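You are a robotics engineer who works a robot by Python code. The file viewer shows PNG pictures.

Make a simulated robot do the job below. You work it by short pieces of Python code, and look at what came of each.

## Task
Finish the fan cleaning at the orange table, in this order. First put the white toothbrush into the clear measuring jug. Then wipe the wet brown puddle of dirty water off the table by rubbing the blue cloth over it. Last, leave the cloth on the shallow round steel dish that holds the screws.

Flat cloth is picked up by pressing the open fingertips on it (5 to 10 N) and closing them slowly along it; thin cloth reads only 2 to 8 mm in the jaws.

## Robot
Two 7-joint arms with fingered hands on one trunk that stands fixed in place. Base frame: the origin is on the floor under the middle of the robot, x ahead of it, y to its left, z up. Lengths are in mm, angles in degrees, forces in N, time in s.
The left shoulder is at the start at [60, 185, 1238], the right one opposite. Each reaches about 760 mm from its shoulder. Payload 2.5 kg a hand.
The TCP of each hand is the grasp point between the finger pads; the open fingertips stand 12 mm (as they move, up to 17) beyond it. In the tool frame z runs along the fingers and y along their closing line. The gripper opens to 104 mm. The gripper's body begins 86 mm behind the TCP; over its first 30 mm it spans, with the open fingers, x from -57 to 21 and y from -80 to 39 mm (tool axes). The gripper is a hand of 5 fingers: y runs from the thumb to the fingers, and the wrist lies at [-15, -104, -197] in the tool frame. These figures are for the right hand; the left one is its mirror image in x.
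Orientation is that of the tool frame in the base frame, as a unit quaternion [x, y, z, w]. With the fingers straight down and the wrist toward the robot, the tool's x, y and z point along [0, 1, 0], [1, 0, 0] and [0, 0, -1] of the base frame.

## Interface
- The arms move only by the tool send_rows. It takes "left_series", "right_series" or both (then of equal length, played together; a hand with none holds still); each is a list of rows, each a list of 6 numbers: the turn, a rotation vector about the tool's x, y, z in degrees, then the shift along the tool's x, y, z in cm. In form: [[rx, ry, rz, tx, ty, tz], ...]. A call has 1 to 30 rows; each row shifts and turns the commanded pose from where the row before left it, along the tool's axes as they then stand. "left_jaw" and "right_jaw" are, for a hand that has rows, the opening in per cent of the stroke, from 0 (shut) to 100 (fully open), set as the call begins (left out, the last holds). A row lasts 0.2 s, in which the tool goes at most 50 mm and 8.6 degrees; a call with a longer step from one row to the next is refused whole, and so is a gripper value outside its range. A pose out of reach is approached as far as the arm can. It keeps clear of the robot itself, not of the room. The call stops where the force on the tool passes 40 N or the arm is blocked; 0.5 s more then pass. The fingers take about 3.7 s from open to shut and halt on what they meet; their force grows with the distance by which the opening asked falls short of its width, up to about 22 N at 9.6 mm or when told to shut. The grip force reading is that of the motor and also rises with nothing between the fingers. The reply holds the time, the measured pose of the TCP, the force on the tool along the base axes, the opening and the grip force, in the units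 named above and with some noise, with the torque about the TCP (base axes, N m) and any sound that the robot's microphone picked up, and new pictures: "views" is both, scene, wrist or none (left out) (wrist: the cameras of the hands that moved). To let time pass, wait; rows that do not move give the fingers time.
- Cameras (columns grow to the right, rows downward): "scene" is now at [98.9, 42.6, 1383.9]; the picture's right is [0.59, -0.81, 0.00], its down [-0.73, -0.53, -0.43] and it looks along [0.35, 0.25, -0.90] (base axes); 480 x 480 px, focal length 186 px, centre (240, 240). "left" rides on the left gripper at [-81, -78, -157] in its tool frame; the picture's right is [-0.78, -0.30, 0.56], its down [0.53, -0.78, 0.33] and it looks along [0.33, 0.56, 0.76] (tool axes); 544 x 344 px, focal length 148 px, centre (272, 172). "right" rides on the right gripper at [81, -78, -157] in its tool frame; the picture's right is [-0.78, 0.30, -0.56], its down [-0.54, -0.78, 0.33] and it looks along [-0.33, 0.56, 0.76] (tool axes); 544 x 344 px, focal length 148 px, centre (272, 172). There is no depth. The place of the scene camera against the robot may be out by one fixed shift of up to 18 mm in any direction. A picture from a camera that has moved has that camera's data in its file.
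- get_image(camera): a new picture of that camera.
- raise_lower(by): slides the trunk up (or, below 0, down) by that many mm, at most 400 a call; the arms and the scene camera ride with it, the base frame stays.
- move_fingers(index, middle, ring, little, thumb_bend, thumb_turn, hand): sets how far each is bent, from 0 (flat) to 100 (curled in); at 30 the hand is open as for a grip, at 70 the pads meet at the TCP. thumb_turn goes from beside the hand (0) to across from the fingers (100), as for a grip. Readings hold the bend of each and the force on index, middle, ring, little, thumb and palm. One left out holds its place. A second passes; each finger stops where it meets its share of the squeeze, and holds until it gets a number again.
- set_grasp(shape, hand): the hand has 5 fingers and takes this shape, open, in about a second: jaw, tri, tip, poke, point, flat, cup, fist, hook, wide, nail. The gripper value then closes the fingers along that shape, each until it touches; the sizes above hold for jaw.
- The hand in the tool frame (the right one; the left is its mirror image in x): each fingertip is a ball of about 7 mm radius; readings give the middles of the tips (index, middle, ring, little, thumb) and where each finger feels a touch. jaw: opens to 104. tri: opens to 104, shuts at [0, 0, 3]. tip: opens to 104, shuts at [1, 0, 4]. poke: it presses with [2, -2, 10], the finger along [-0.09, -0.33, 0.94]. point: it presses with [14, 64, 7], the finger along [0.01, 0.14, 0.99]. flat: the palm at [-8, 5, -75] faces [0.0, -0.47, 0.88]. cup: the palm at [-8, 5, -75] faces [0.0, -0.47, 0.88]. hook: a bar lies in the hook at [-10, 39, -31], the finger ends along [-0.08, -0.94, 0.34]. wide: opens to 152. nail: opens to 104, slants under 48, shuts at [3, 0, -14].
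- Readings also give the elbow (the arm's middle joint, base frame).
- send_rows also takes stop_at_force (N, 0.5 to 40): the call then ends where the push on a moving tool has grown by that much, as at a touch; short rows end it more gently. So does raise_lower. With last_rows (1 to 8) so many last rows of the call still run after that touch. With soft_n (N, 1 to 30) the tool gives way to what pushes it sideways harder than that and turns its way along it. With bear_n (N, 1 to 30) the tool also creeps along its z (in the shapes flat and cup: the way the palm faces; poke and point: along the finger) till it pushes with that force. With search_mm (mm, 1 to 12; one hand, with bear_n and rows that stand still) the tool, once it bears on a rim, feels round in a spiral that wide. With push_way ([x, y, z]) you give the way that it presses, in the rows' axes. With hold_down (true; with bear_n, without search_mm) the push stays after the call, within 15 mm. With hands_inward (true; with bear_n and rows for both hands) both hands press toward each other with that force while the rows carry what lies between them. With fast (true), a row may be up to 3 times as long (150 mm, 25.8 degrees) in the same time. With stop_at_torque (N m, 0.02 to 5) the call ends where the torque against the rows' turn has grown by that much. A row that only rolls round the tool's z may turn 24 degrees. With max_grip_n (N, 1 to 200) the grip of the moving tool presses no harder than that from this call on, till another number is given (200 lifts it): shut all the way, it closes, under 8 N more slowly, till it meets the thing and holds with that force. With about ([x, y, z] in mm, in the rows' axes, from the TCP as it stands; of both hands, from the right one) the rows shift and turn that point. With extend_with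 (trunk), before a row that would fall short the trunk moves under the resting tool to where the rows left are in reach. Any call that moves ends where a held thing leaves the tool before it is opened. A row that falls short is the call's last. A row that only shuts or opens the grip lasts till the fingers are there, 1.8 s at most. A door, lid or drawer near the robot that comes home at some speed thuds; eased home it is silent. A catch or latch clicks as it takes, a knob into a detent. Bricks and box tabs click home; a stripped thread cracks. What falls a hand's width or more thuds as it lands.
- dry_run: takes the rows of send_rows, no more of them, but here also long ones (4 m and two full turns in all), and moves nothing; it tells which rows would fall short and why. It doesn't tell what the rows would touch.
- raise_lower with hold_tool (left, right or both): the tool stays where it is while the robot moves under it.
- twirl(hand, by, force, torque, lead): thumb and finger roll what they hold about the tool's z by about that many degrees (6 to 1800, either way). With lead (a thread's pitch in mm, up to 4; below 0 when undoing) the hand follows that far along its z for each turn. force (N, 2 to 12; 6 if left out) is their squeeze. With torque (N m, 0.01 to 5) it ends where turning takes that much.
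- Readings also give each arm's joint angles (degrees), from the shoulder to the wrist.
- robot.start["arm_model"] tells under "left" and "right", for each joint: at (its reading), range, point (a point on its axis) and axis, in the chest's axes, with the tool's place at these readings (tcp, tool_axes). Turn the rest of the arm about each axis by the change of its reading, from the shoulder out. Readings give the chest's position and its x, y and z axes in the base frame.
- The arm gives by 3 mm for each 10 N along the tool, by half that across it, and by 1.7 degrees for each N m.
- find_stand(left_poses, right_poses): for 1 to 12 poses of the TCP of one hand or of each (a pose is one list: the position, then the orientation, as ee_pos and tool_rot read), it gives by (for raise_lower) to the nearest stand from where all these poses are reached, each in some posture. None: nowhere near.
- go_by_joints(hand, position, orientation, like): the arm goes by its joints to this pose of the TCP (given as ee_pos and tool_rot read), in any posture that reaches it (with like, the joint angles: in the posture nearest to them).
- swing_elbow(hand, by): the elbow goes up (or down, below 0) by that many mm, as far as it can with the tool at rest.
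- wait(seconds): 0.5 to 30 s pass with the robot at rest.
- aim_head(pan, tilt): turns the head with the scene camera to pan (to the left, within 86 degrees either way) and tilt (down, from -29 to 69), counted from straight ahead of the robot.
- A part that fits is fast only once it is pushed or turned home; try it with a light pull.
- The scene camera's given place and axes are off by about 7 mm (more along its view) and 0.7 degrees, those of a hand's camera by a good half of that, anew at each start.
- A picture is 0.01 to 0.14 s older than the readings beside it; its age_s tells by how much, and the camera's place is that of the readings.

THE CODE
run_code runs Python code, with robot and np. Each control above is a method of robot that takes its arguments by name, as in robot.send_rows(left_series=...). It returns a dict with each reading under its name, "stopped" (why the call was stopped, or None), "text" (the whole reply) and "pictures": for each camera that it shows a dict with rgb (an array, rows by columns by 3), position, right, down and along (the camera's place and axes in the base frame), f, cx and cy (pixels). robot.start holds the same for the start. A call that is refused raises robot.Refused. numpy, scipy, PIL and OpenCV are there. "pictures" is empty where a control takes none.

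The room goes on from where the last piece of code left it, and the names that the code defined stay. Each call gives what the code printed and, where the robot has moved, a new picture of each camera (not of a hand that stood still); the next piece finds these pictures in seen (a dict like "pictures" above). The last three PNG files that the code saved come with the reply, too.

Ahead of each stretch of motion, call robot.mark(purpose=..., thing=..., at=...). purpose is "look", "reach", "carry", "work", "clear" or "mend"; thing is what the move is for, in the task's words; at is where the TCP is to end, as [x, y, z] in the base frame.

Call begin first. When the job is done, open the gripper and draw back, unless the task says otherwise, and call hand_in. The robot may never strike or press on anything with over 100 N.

Request:
begin()

```text
The code runs in /workdir/runs/start0.
time_s: 0.0
left_ee_pos: [374.8, 375.5, 1164.1]
left_tool_rot: [0.707, 0.707, 0.0, 0.0]
left_contact_force: [-0.4, 0.0, 0.8]
left_moment: [0.0, -0.02, 0.04]
left_gripper_width: 103.6
left_gripper_force: 0.0
left_shape: jaw
left_bend: [30.0, 30.0, 30.0, 30.0, 30.0, 97.0]
left_finger forces: [0.0, 0.0, 0.1, 0.0, 0.1, 0.0]
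left_fingertips: [[-5.8, 58.5, 3.3], [11.7, 59.6, 4.0], [28.3, 60.1, 0.1], [43.5, 57.2, -19.3], [0.1, -59.0, 2.2]]
left_joint angles: [2.1, 78.7, 35.7, 115.0, 81.8, -94.1, 18.2]
left_elbow: [79.0, 452.8, 1196.0]
right_ee_pos: [531.8, 15.7, 1074.9]
right_tool_rot: [0.707, 0.707, 0.0, 0.0]
right_contact_force: [-1.4, 0.0, 0.4]
right_moment: [-0.01, 0.01, 0.0]
right_gripper_width: 103.7
right_gripper_force: 0.0
right_shape: jaw
right_bend: [30.0, 30.0, 30.0, 30.0, 30.0, 97.0]
right_finger forces: [0.0, 0.0, 0.0, 0.0, 0.0, 0.0]
right_fingertips: [[6.0, 57.9, 3.9], [-10.9, 59.1, 3.9], [-28.3, 59.9, 0.1], [-43.1, 57.1, -19.5], [-0.2, -58.7, 2.0]]
right_joint angles: [90.9, 15.6, -83.9, 87.0, -124.5, 84.2, -108.8]
right_elbow: [326.8, -238.3, 1243.2]
trunk travel left (down, up): [-633.0, 307.0]
chest position: [0.5, 0.6, 1237.5]
chest axes: [[1.0, 0.0002, 0.0], [-0.0002, 1.0, 0.0], [0.0, 0.0, 1.0]]
head pan, tilt: [35.9, 64.4]
at 0 s; pictures: scene, right, left
```

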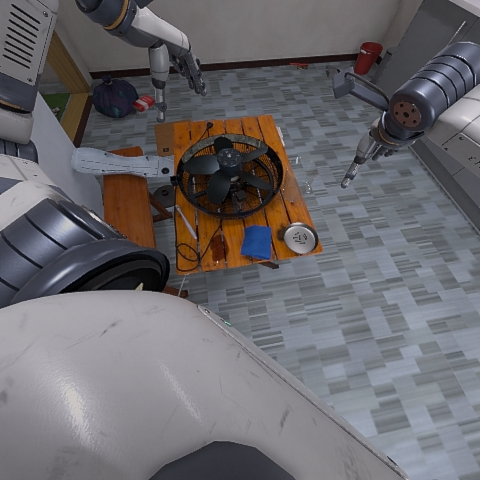

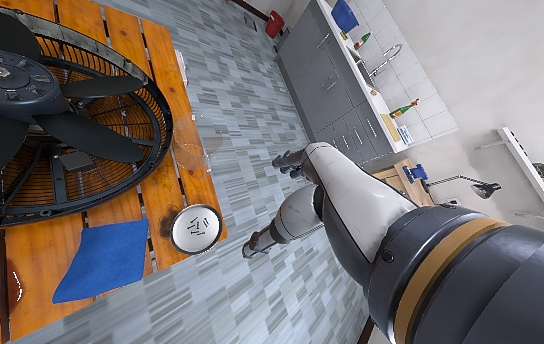

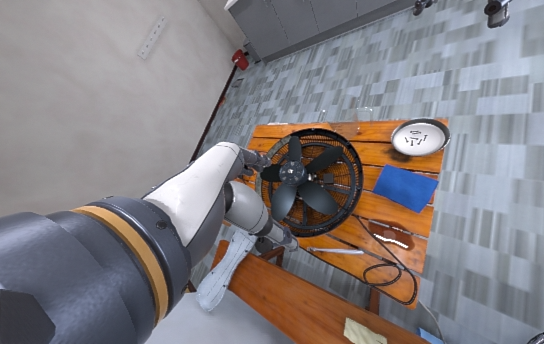

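```python
from PIL import Image
import numpy as np
S=robot.start
print(S.keys())
P0=S['pictures']
for k,v in P0.items():
    print(k,{a:b for a,b in v.items() if a!='rgb'}, v['rgb'].shape)
print(S['arm_model'])
def crop(p,box,s,name):
    im=Image.fromarray(p['rgb'] if isinstance(p,dict) else p).crop(box)
    im=im.resize((im.width*s,im.height*s),Image.LANCZOS); im.save(name)
crop(P0['scene'],(140,100,340,300),5,'a.png')
crop(P0['left'],(260,90,460,320),5,'b.png')
crop(P0['right'],(0,60,260,344),4,'c.png')
```

```text
dict_keys(['stopped', 'text', 'time_s', 'left_ee_pos', 'left_tool_rot', 'left_contact_force', 'left_moment', 'left_gripper_width', 'left_gripper_force', 'left_shape', 'left_bend', 'left_finger forces', 'left_fingertips', 'left_joint angles', 'left_elbow', 'right_ee_pos', 'right_tool_rot', 'right_contact_force', 'right_moment', 'right_gripper_width', 'right_gripper_force', 'right_shape', 'right_bend', 'right_finger forces', 'right_fingertips', 'right_joint angles', 'right_elbow', 'trunk travel left (down, up)', 'chest position', 'chest axes', 'head pan, tilt', 'pictures', 'arm_model'])
scene {'position': array([  98.9,   42.6, 1383.9]), 'right': array([ 0.5868, -0.8097,  0.    ]), 'down': array([-0.7304, -0.5293, -0.4317]), 'along': array([ 0.3496,  0.2533, -0.902 ]), 'f': 186.0, 'cx': 240.0, 'cy': 240.0, 'age_s': 0.035} (480, 480, 3)
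right {'position': array([ 452.3,   96.5, 1233.9]), 'right': array([ 0.2969, -0.7758,  0.5568]), 'down': array([-0.7756, -0.5361, -0.3335]), 'along': array([ 0.5571, -0.3328, -0.7608]), 'f': 147.5, 'cx': 272.0, 'cy': 172.0, 'age_s': 0.039} (344, 544, 3)
left {'position': array([ 295.9,  294. , 1322. ]), 'right': array([-0.2948, -0.7759, -0.5577]), 'down': array([-0.7768,  0.5345, -0.3329]), 'along': array([ 0.5565,  0.3351, -0.7604]), 'f': 147.5, 'cx': 272.0, 'cy': 172.0, 'age_s': 0.047} (344, 544, 3)
{'left': {'at': [2.07, 78.73, 35.73, 115.03, 81.76, -94.12, 18.19], 'range': [[-66.0, 170.0], [-23.0, 147.0], [-147.0, 147.0], [2.0, 144.0], [-164.0, 164.0], [-115.0, 115.0], [-172.0, 172.0]], 'point': [[60.0, 126.2, 0.0], [60.0, 185.0, 0.0], [60.6, 264.4, -15.8], [77.7, 452.1, -40.7], [143.9, 444.9, 13.1], [270.0, 389.8, 124.1], [303.1, 389.8, 80.2]], 'axis': [[0.0, -1.0, 0.0], [0.9993, 0.0, 0.0361], [-0.007, -0.9807, 0.1953], [0.6123, -0.1586, -0.7745], [-0.7133, 0.3115, -0.6278], [-0.2495, -0.95, -0.1879], [-0.6019, 0.0002, 0.7986]], 'slides': [False, False, False, False, False, False, False], 'tcp': [374.5, 374.8, -73.1], 'tool_axes': [[0.0002, 1.0, 0.0], [1.0, -0.0002, 0.0001], [0.0001, 0.0, -1.0]]}, 'right': {'at': [90.86, 15.61, -83.88, 86.95, -124.5, 84.16, -108.78], 'range': [[-66.0, 170.0], [-23.0, 147.0], [-147.0, 147.0], [2.0, 144.0], [-164.0, 164.0], [-115.0, 115.0], [-172.0, 172.0]], 'point': [[60.0, -126.2, 0.0], [60.0, -185.0, 0.0], [138.0, -206.8, 1.2], [325.3, -238.5, 6.1], [370.6, -166.5, 15.6], [426.6, 0.0, 35.2], [459.7, 0.0, -8.7]], 'axis': [[0.0, -1.0, 0.0], [0.0151, 0.0, -0.9999], [0.963, -0.2692, 0.0145], [-0.0437, -0.1027, 0.9938], [0.3168, 0.942, 0.1113], [-0.7561, 0.3216, -0.57], [0.6019, 0.0, -0.7985]], 'slides': [False, False, False, False, False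, False, False], 'tcp': [531.1, 15.0, -162.0], 'tool_axes': [[-0.0002, 1.0, -0.0002], [1.0, 0.0002, 0.0002], [0.0002, -0.0002, -1.0]]}}
at 0 s; pictures: a.png, b.png, c.png
```

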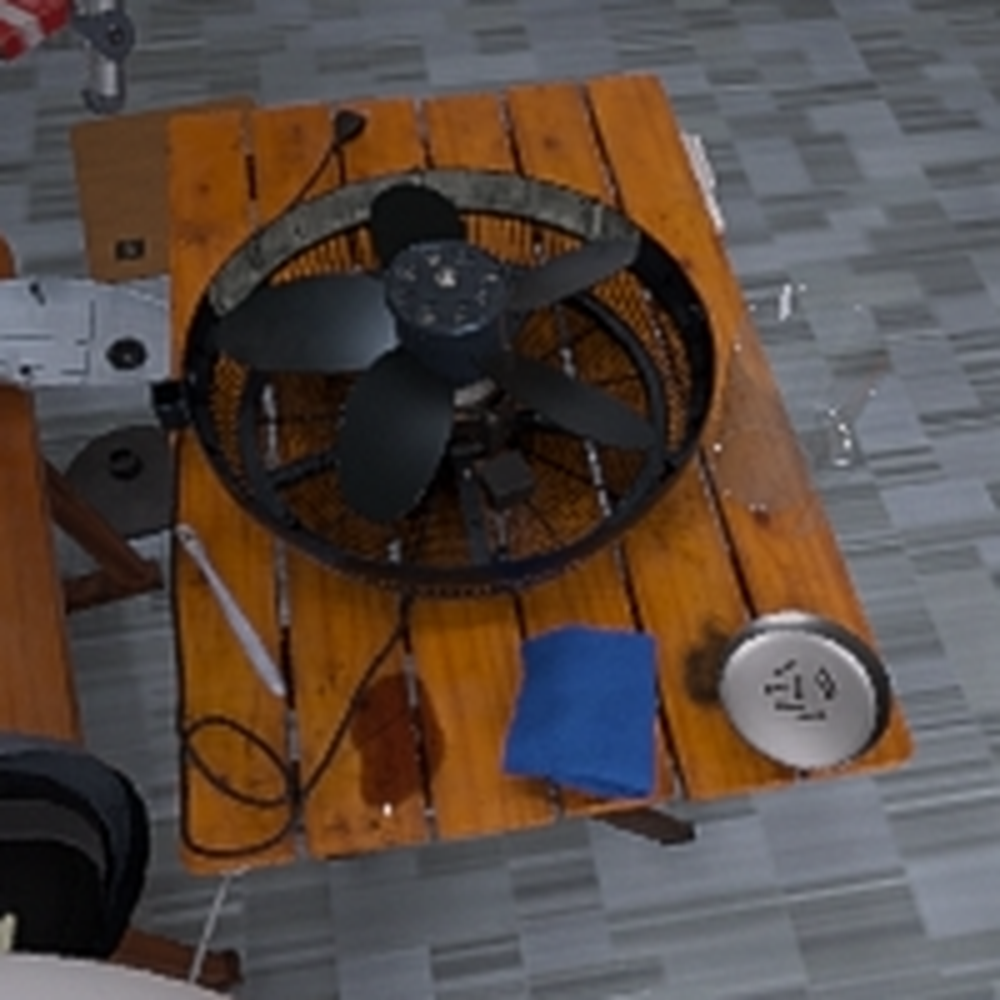

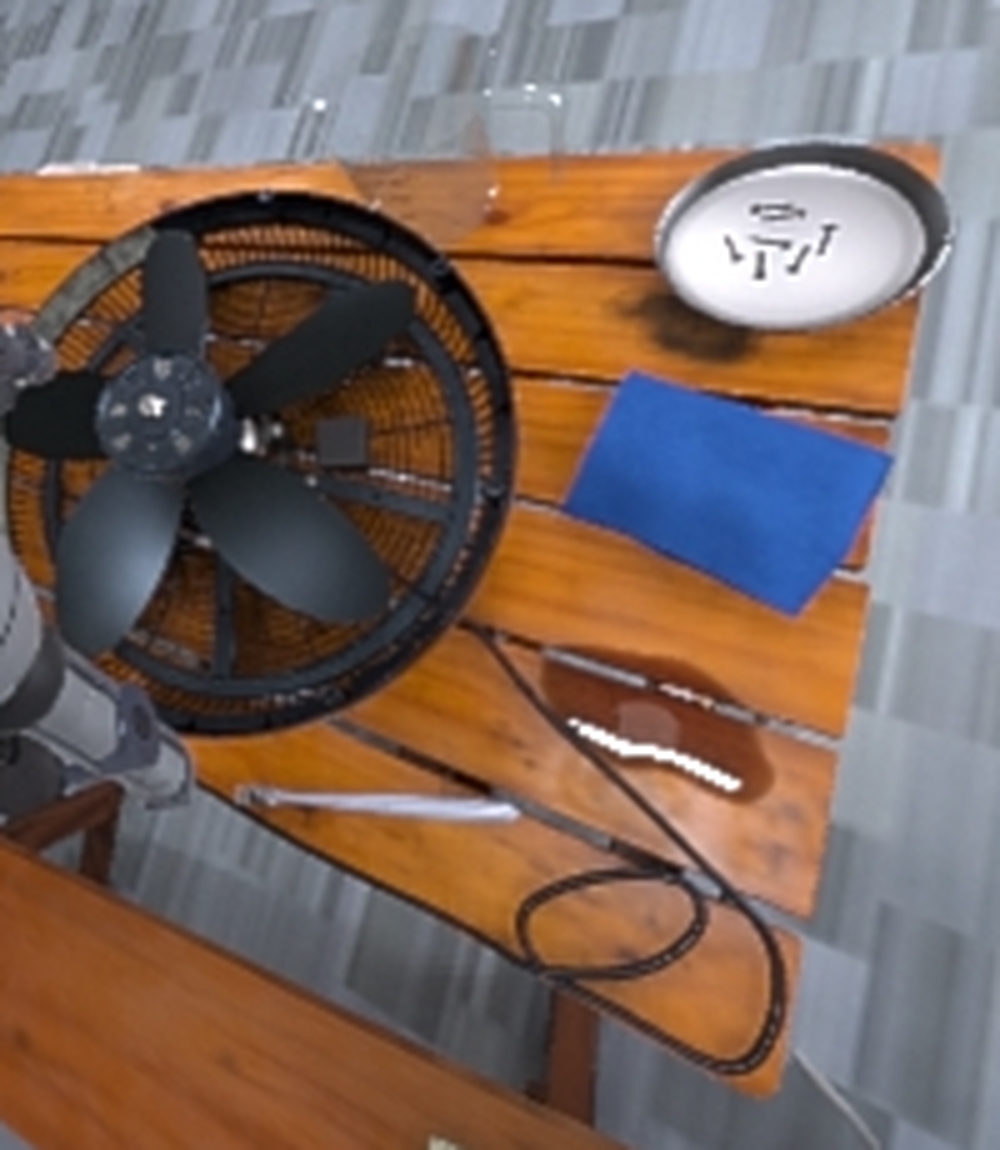

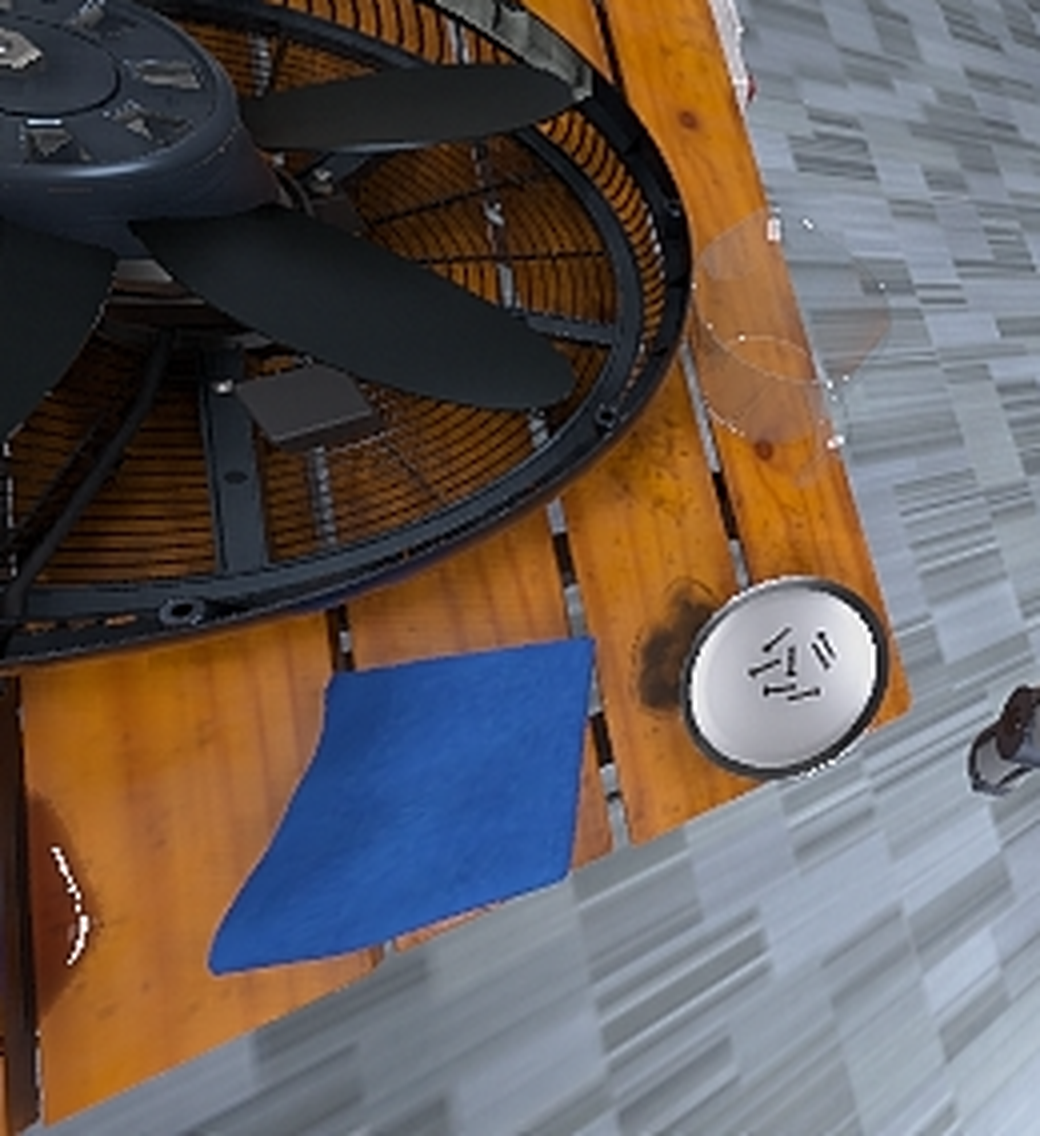

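```python
def ray(p,u,v):
    d=np.array(p['along'])+np.array(p['right'])*(u-p['cx'])/p['f']+np.array(p['down'])*(v-p['cy'])/p['f']
    return np.array(p['position'],float),d/np.linalg.norm(d)
def tri(obs):
    A=np.zeros((3,3));b=np.zeros(3);rs=[]
    for p,u,v in obs:
        o,d=ray(p,u,v);M=np.eye(3)-np.outer(d,d);A+=M;b+=M@o;rs.append((o,M))
    x=np.linalg.solve(A,b)
    return x.round(1),[round(float(np.linalg.norm(M@(x-o))),1) for o,M in rs]
def onz(p,u,v,z):
    o,d=ray(p,u,v);return (o+d*(z-o[2])/d[2]).round(1)
def proj(p,X):
    X=np.array(X,float)-p['position'];z=X@p['along']
    return np.stack([p['cx']+p['f']*(X@p['right'])/z,p['cy']+p['f']*(X@p['down'])/z],-1)
s=lambda x,y:(P0['scene'],140+x/5,100+y/5)
l=lambda x,y:(P0['left'],260+x/5,90+y/5)
r=lambda x,y:(P0['right'],x/4,60+y/4)
for n,o in dict(corner=[s(914,762),l(940,147),r(911,712)],
 clothFR=[s(655,633),l(634,371),r(594,636)],
 clothNR=[s(652,797),l(893,459),r(568,877)],
 clothNL=[s(503,770),l(795,617),r(212,972)],
 clothFL=[s(526,640),l(565,510),r(330,676)],
 knot=[s(762,511),l(493,215),r(765,450)],
 hub=[s(446,275),l(152,406),r(10,50)],
 brushhead=[s(183,530),l(238,795)],
 brushend=[s(281,694),l(520,812)],
 cornerNL=[s(184,875),l(775,1098)],
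 screws=[s(826,684),l(778,212),r(823,651)],
 box=[s(505,474),l(342,442),r(303,405)],
 ).items(): print(n,*tri(o))
```

```text
corner [511.3 -64.6 715.3] [8.5, 8.0, 2.6]
clothFR [473.1 152.2 742.9] [8.0, 5.5, 2.7]
clothNR [361.8  84.4 726.6] [7.3, 7.3, 1.2]
clothNL [306.6 182.4 752.9] [7.7, 8.7, 1.7]
clothFL [413.3 237.2 733.9] [7.1, 7.4, 1.6]
knot [635.7 142.9 733.9] [8.4, 6.0, 4.2]
hub [571.4 425.4 880. ] [9.3, 7.0, 3.2]
brushhead [333.6 540.1 721.1] [9.2, 9.2]
brushend [264.9 365.6 723.1] [9.1, 9.1]
cornerNL [115.  330.8 708. ] [9.5, 9.5]
screws [522.7  22.5 728.7] [7.9, 7.0, 1.8]
box [521.6 333.5 760.9] [8.9, 8.1, 0.9]
at 0 s; pictures: none, as the robot has not moved
```

```python
import cv2
from scipy.optimize import least_squares
from scipy.spatial.transform import Rotation as Rot
def avg(cam,n=8):
    ps=[robot.get_image(camera=cam)['pictures'][cam] for _ in range(n)]
    p=dict(ps[-1]);p['rgb']=np.mean([q['rgb'].astype(float) for q in ps],0).round().astype(np.uint8)
    for k in ['position','right','down','along']: p[k]=np.mean([q[k] for q in ps],0)
    return p
A0={c:avg(c) for c in ['scene','left','right']}
for k,v in A0.items(): print(k,{a:b for a,b in v.items() if a!='rgb'})
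def enh(p,box,s,name,g=1.0,lo=0,hi=255):
    a=(p['rgb'] if isinstance(p,dict) else p)[box[1]:box[3],box[0]:box[2]].astype(np.float32)
    a=cv2.resize(a,None,fx=s,fy=s,interpolation=cv2.INTER_CUBIC)
    a=(np.clip((a-lo)/(hi-lo),0,1)**g*255).astype(np.uint8)
    Image.fromarray(a).save(name)
enh(A0['scene'],(265,140,335,220),12,'a.png',1,40,190)
enh(A0['left'],(310,90,385,150),12,'b.png',1,60,220)
enh(A0['right'],(160,100,240,195),11,'c.png',1,40,190)
```

```text
scene {'position': array([  98.9,   42.6, 1383.9]), 'right': array([ 0.5868, -0.8097,  0.    ]), 'down': array([-0.7304, -0.5293, -0.4317]), 'along': array([ 0.3496,  0.2533, -0.902 ]), 'f': 186.0, 'cx': 240.0, 'cy': 240.0, 'age_s': 0.035}
left {'position': array([ 295.9,  294. , 1322. ]), 'right': array([-0.2948, -0.7759, -0.5577]), 'down': array([-0.7768,  0.5345, -0.3329]), 'along': array([ 0.5565,  0.3351, -0.7604]), 'f': 147.5, 'cx': 272.0, 'cy': 172.0, 'age_s': 0.047}
right {'position': array([ 452.3,   96.5, 1233.9]), 'right': array([ 0.2969, -0.7758,  0.5568]), 'down': array([-0.7756, -0.5361, -0.3335]), 'along': array([ 0.5571, -0.3328, -0.7608]), 'f': 147.5, 'cx': 272.0, 'cy': 172.0, 'age_s': 0.039}
at 0 s; pictures: a.png, b.png, c.png
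```

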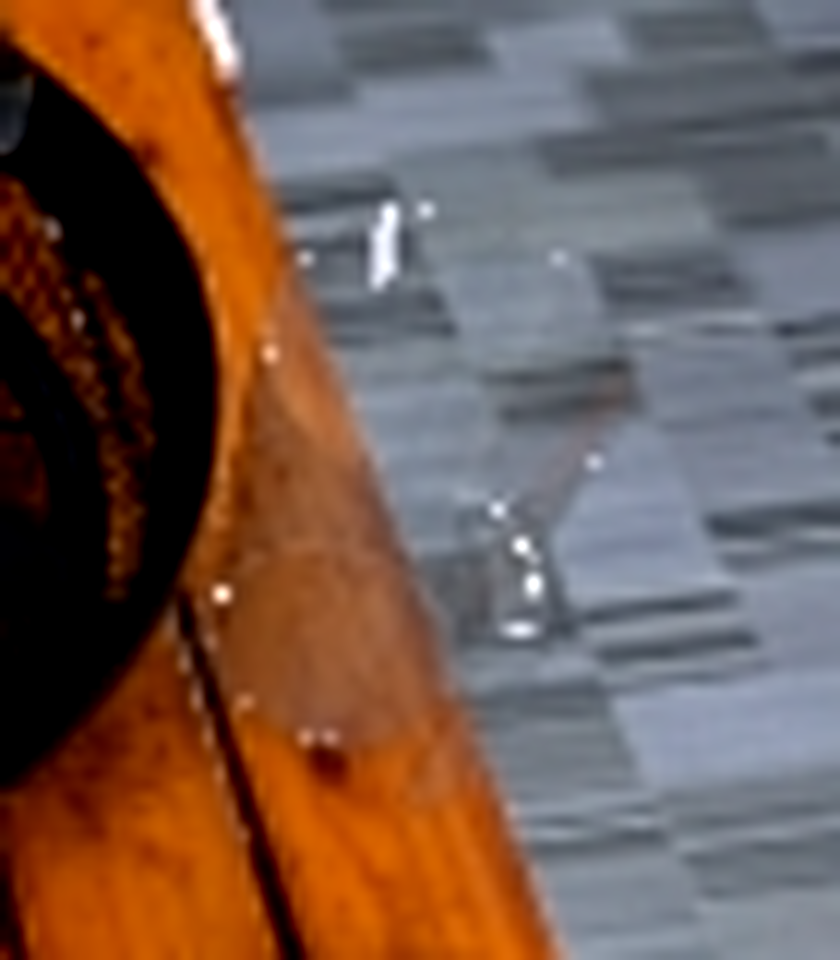

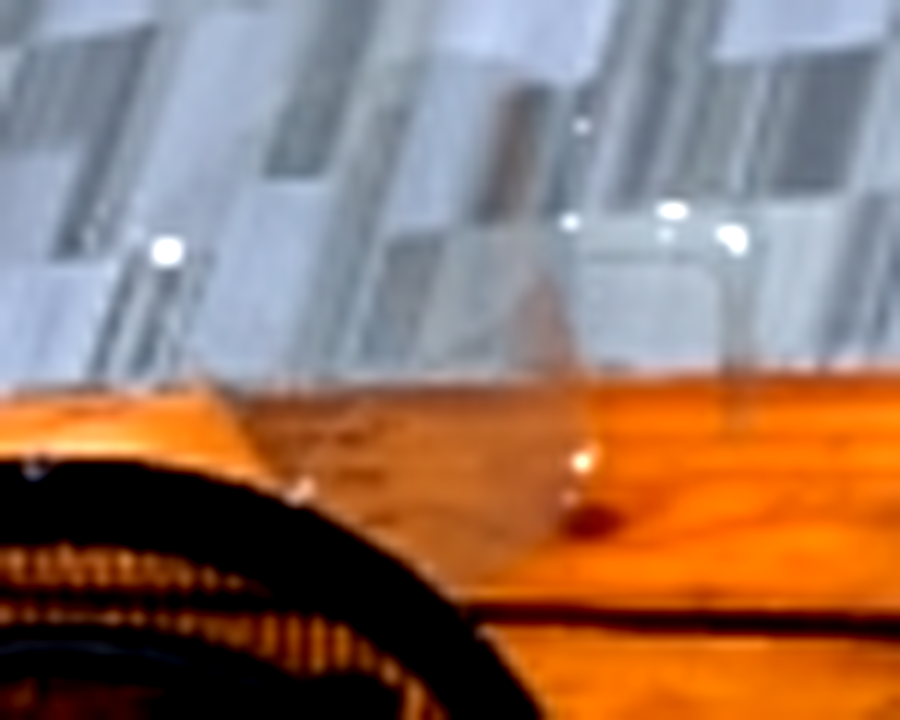

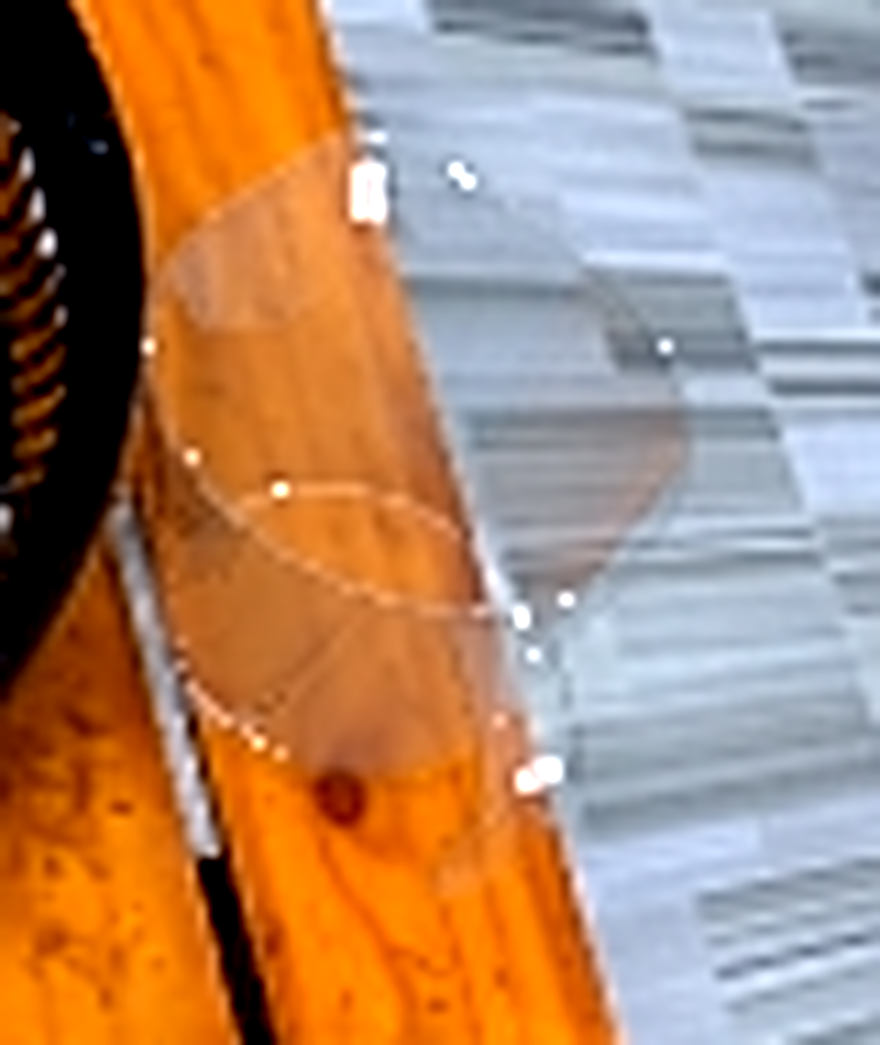

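```python
enh(A0['scene'],(165,190,330,285),8,'a.png',0.8)
enh(A0['left'],(290,110,460,320),6,'b.png',1)
enh(A0['right'],(0,130,240,344),5,'c.png',0.9)
```

```text
at 0 s; pictures: a.png, b.png, c.png
```

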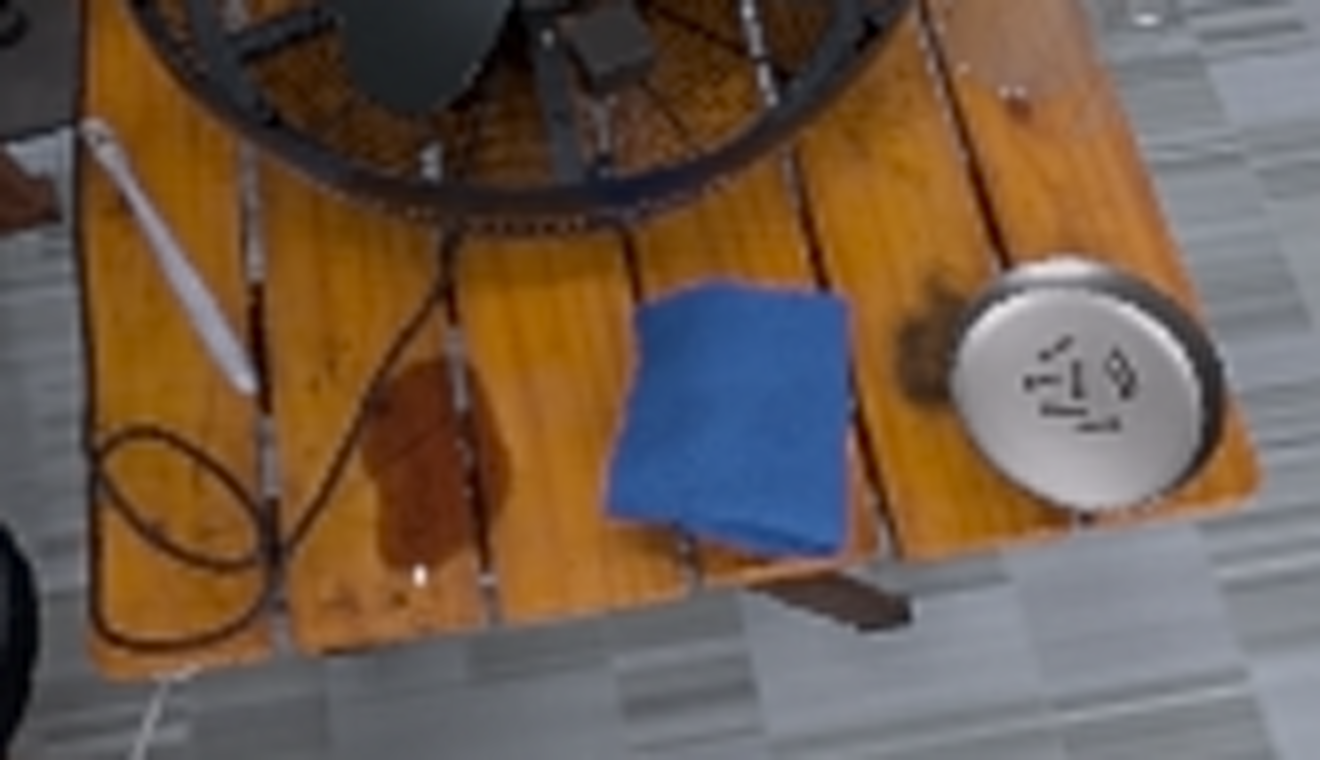

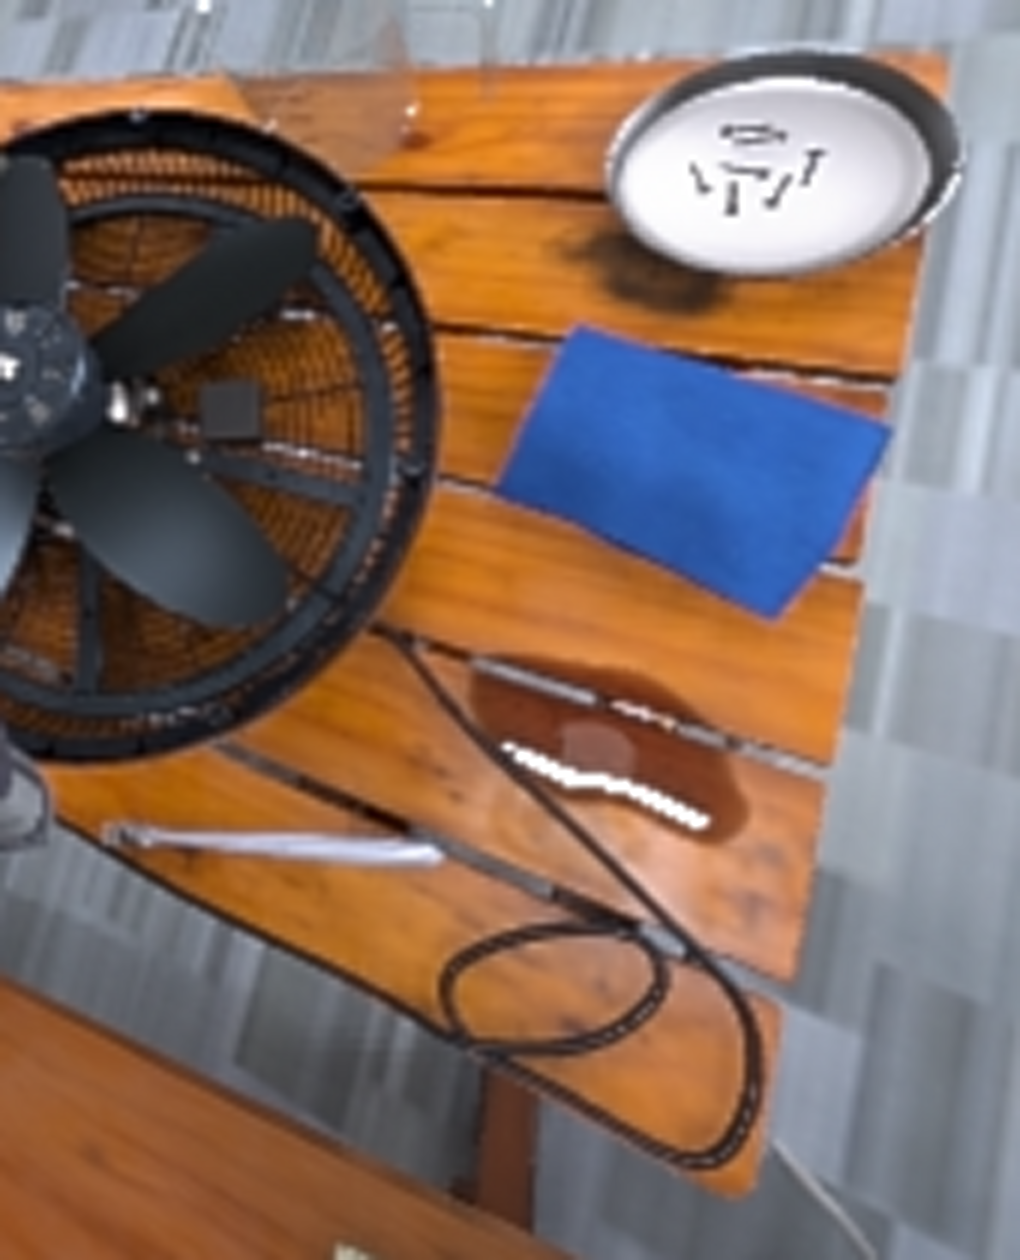

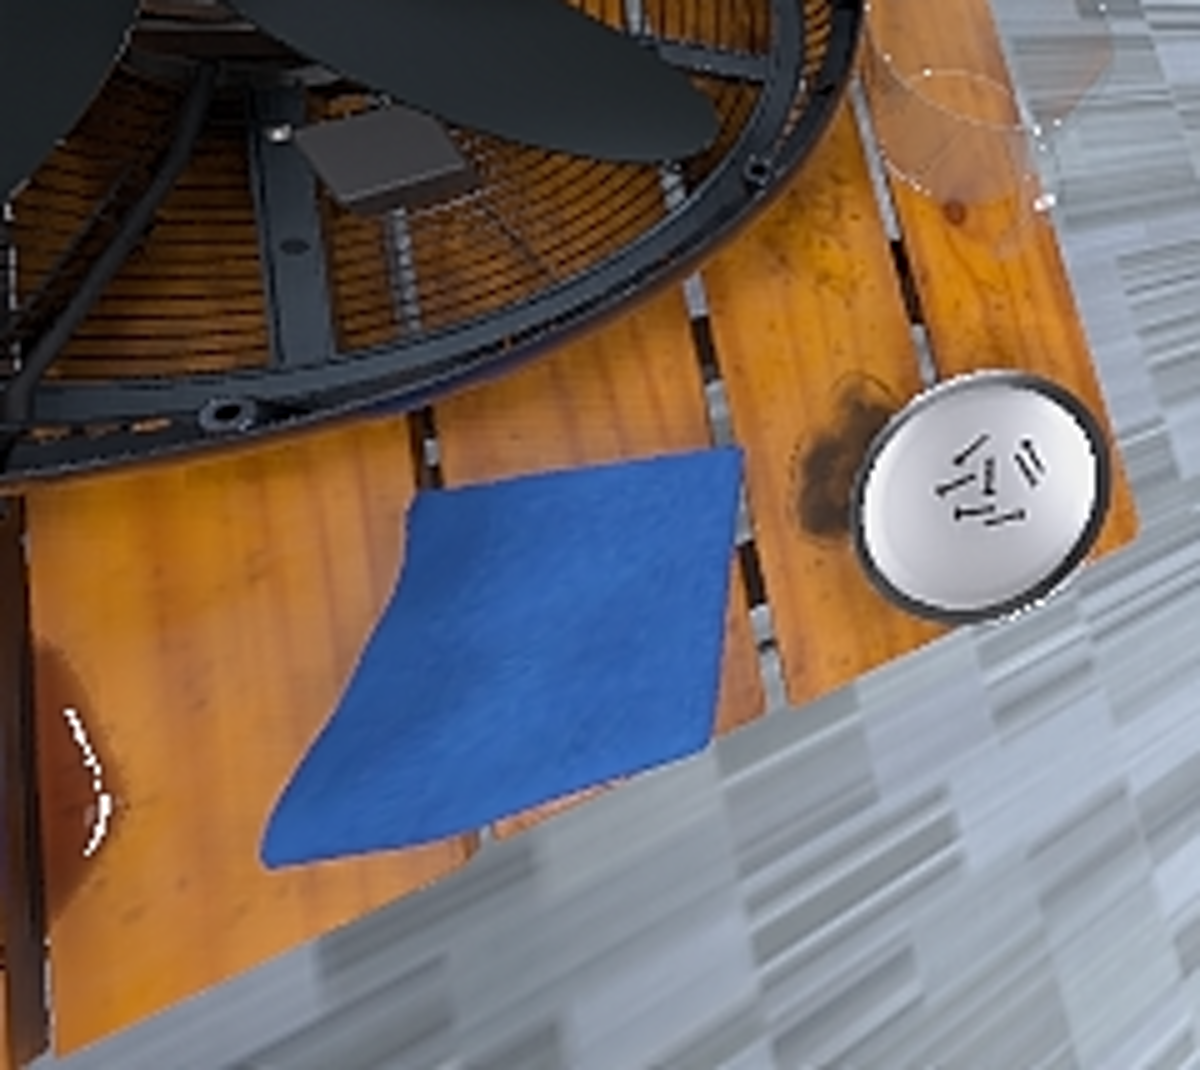

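```python
s2=lambda x,y:('scene',A0['scene'],165+x/8,190+y/8)
l2=lambda x,y:('left',A0['left'],290+x/6,110+y/6)
r2=lambda x,y:('right',A0['right'],x/5,130+y/5)
s1=lambda x,y:('scene',A0['scene'],140+x/5,100+y/5)
l1=lambda x,y:('left',A0['left'],260+x/5,90+y/5)
r1=lambda x,y:('right',A0['right'],x/4,60+y/4)
# (obs, on table?)
OBS=dict(
 corner=([s2(1266,490),l2(949,56),r2(1140,537)],0),
 knot=([s2(1019,106),l2(412,138),r2(955,212)],0),
 g2=([s2(889,560),l2(893,385),r2(777,711)],0),
 g3=([s2(692,590),l2(860,572),r2(486,848)],0),
 g4=([s2(490,620),l2(829,774),r2(48,1060)],0),
 g5=([s2(282,652),l2(787,995)],0),
 scr=([s2(1122,375),l2(754,134),r2(1029,462)],None),
 scr2=([s2(1100,427),l2(812,167),r2(1006,519)],None),
 scr3=([s2(1056,349),l2(700,179),r2(972,450)],None),
 cFR=([s2(849,295),l2(579,323),r2(742,446)],None),
 cNR=([s2(843,555),l2(892,430),r2(710,745)],None),
 cNL=([s2(607,515),l2(776,620),r2(263,866)],None),
 cFL=([s2(638,303),l2(496,491),r2(412,492)],None),
 hub=([s1(446,275),l1(152,406),r1(10,50)],None),
 box=([s2(609,38),l2(231,410),r2(380,154)],None),
 hole1=([l2(410,468),r2(229,413)],None),
 hole2=([l2(347,201),r2(758,173)],None),
 bh=([s2(90,125),l2(104,834)],None),
 be=([s2(252,391),l2(445,854)],None),
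)
CAM={c:np.zeros(6) for c in ['scene','left','right']}
def cor(p,c,par=None):
    par=CAM[c] if par is None else par
    R=np.stack([p['right'],p['down'],p['along']],1)
    q=dict(p)
    q['position']=np.array(p['position'])+(par[:3] if c=='scene' else R@par[:3])
    R2=R@Rot.from_rotvec(np.radians(par[3:])).as_matrix()
    q['right'],q['down'],q['along']=R2.T
    return q
def ba(OBS,zfix=None,known=[]):
    names=list(OBS)
    X0=np.array([tri([o[1:] for o in OBS[n][0]])[0] for n in names])
    cams=['scene','left','right']
    def f(x):
        res=[];cp=x[:18].reshape(3,6);zt=x[18];X=x[19:].reshape(-1,3)
        for i,n in enumerate(names):
            for c,p,u,v in OBS[n][0]:
                res+=list((proj(cor(p,c,cp[cams.index(c)]),X[i])-[u,v])/0.4)
            if OBS[n][1] is not None: res.append((X[i,2]-zt-OBS[n][1])/1.0)
        for (c,p,u,v),Xk,sg in known:
            res+=list((proj(cor(p,c,cp[cams.index(c)]),Xk)-[u,v])/sg)
        res+=list(cp[0,:3]/9)+list(cp[0,3:]/0.45)
        for j in (1,2): res+=list(cp[j,:3]/2.5)+list(cp[j,3:]/0.25)
        if zfix is not None: res.append((zt-zfix)/0.5)
        return np.array(res)
    so=least_squares(f,np.r_[np.zeros(18),725,X0.ravel()],loss='soft_l1')
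    cp=so.x[:18].reshape(3,6)
    for j,c in enumerate(cams): CAM[c]=cp[j]
    print(cp.round(2),'zt',so.x[18],'cost',so.cost, 'sd zt',np.sqrt(np.linalg.inv(so.jac.T@so.jac)[18,18]))
    X=dict(zip(names,so.x[19:].reshape(-1,3)))
    for n in names: print(n,X[n].round(1))
    return so.x[18],X
ZT,X=ba(OBS)
def ortho(p,z,x0,x1,y0,y1,s=2,name=None,grid=50,g=0.85):
    xs=np.arange(x1,x0,-1/s);ys=np.arange(y1,y0,-1/s)
    XX,YY=np.meshgrid(xs,ys,indexing='ij')
    uv=proj(p,np.stack([XX,YY,np.full_like(XX,z)],-1))-0.5
    im=cv2.remap(p['rgb'],uv[...,0].astype(np.float32),uv[...,1].astype(np.float32),cv2.INTER_CUBIC)
    im=((im/255.)**g*255).astype(np.uint8)
    if grid:
        ov=im.copy()
        for x in range(int(np.ceil(x0/grid))*grid,int(x1),grid):
            cv2.line(ov,(0,int((x1-x)*s)),(im.shape[1],int((x1-x)*s)),(0,255,0),1)
        for y in range(int(np.ceil(y0/grid))*grid,int(y1),grid):
            cv2.line(ov,(int((y1-y)*s),0),(int((y1-y)*s),im.shape[0]),(0,255,0),1)
        im=cv2.addWeighted(im,.7,ov,.3,0)
        for x in range(int(np.ceil(x0/grid))*grid,int(x1),grid): cv2.putText(im,'x%d'%x,(2,int((x1-x)*s)-2),0,.45,(255,255,0),1)
        for y in range(int(np.ceil(y0/grid))*grid,int(y1),grid): cv2.putText(im,'y%d'%y,(int((y1-y)*s)+2,12),0,.45,(255,255,0),1)
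    if name: Image.fromarray(im).save(name)
    return im
for c,n in zip(['scene','left','right'],'abc'): ortho(cor(A0[c],c),ZT,80,800,-100,620,1.5,n+'.png')
```

```text
[[17.42  0.05 -0.84 -0.19  0.19  0.33]
 [-0.45  0.06 -1.85 -0.1   0.08  0.09]
 [-0.82  0.27  1.11  0.14  0.02 -0.05]] zt 730.1739453474992 cost 15.74226883604116 sd zt 9.824439819956996
corner [512.  -61.2 730.3]
knot [639.1 140.2 730.5]
g2 [381.8  67.1 730.1]
g3 [316.6 132.6 730. ]
g4 [250.1 197.5 730.1]
g5 [183.4 266.1 730.1]
scr [523.   22.7 739.2]
scr2 [491.6  18.6 739.3]
scr3 [516.3  54.8 739.3]
cFR [474.7 149.3 752.4]
cNR [365.1  84.  739. ]
cNL [311.  180.2 767.6]
cFL [415.9 234.9 746.8]
hub [571.8 418.2 887.4]
box [522.1 327.4 772.1]
hole1 [426.3 266.4 824.1]
hole2 [574.  208.6 824.4]
bh [337.  525.7 745.9]
be [270.7 357.5 742.3]
at 0 s; pictures: a.png, b.png, c.png
```

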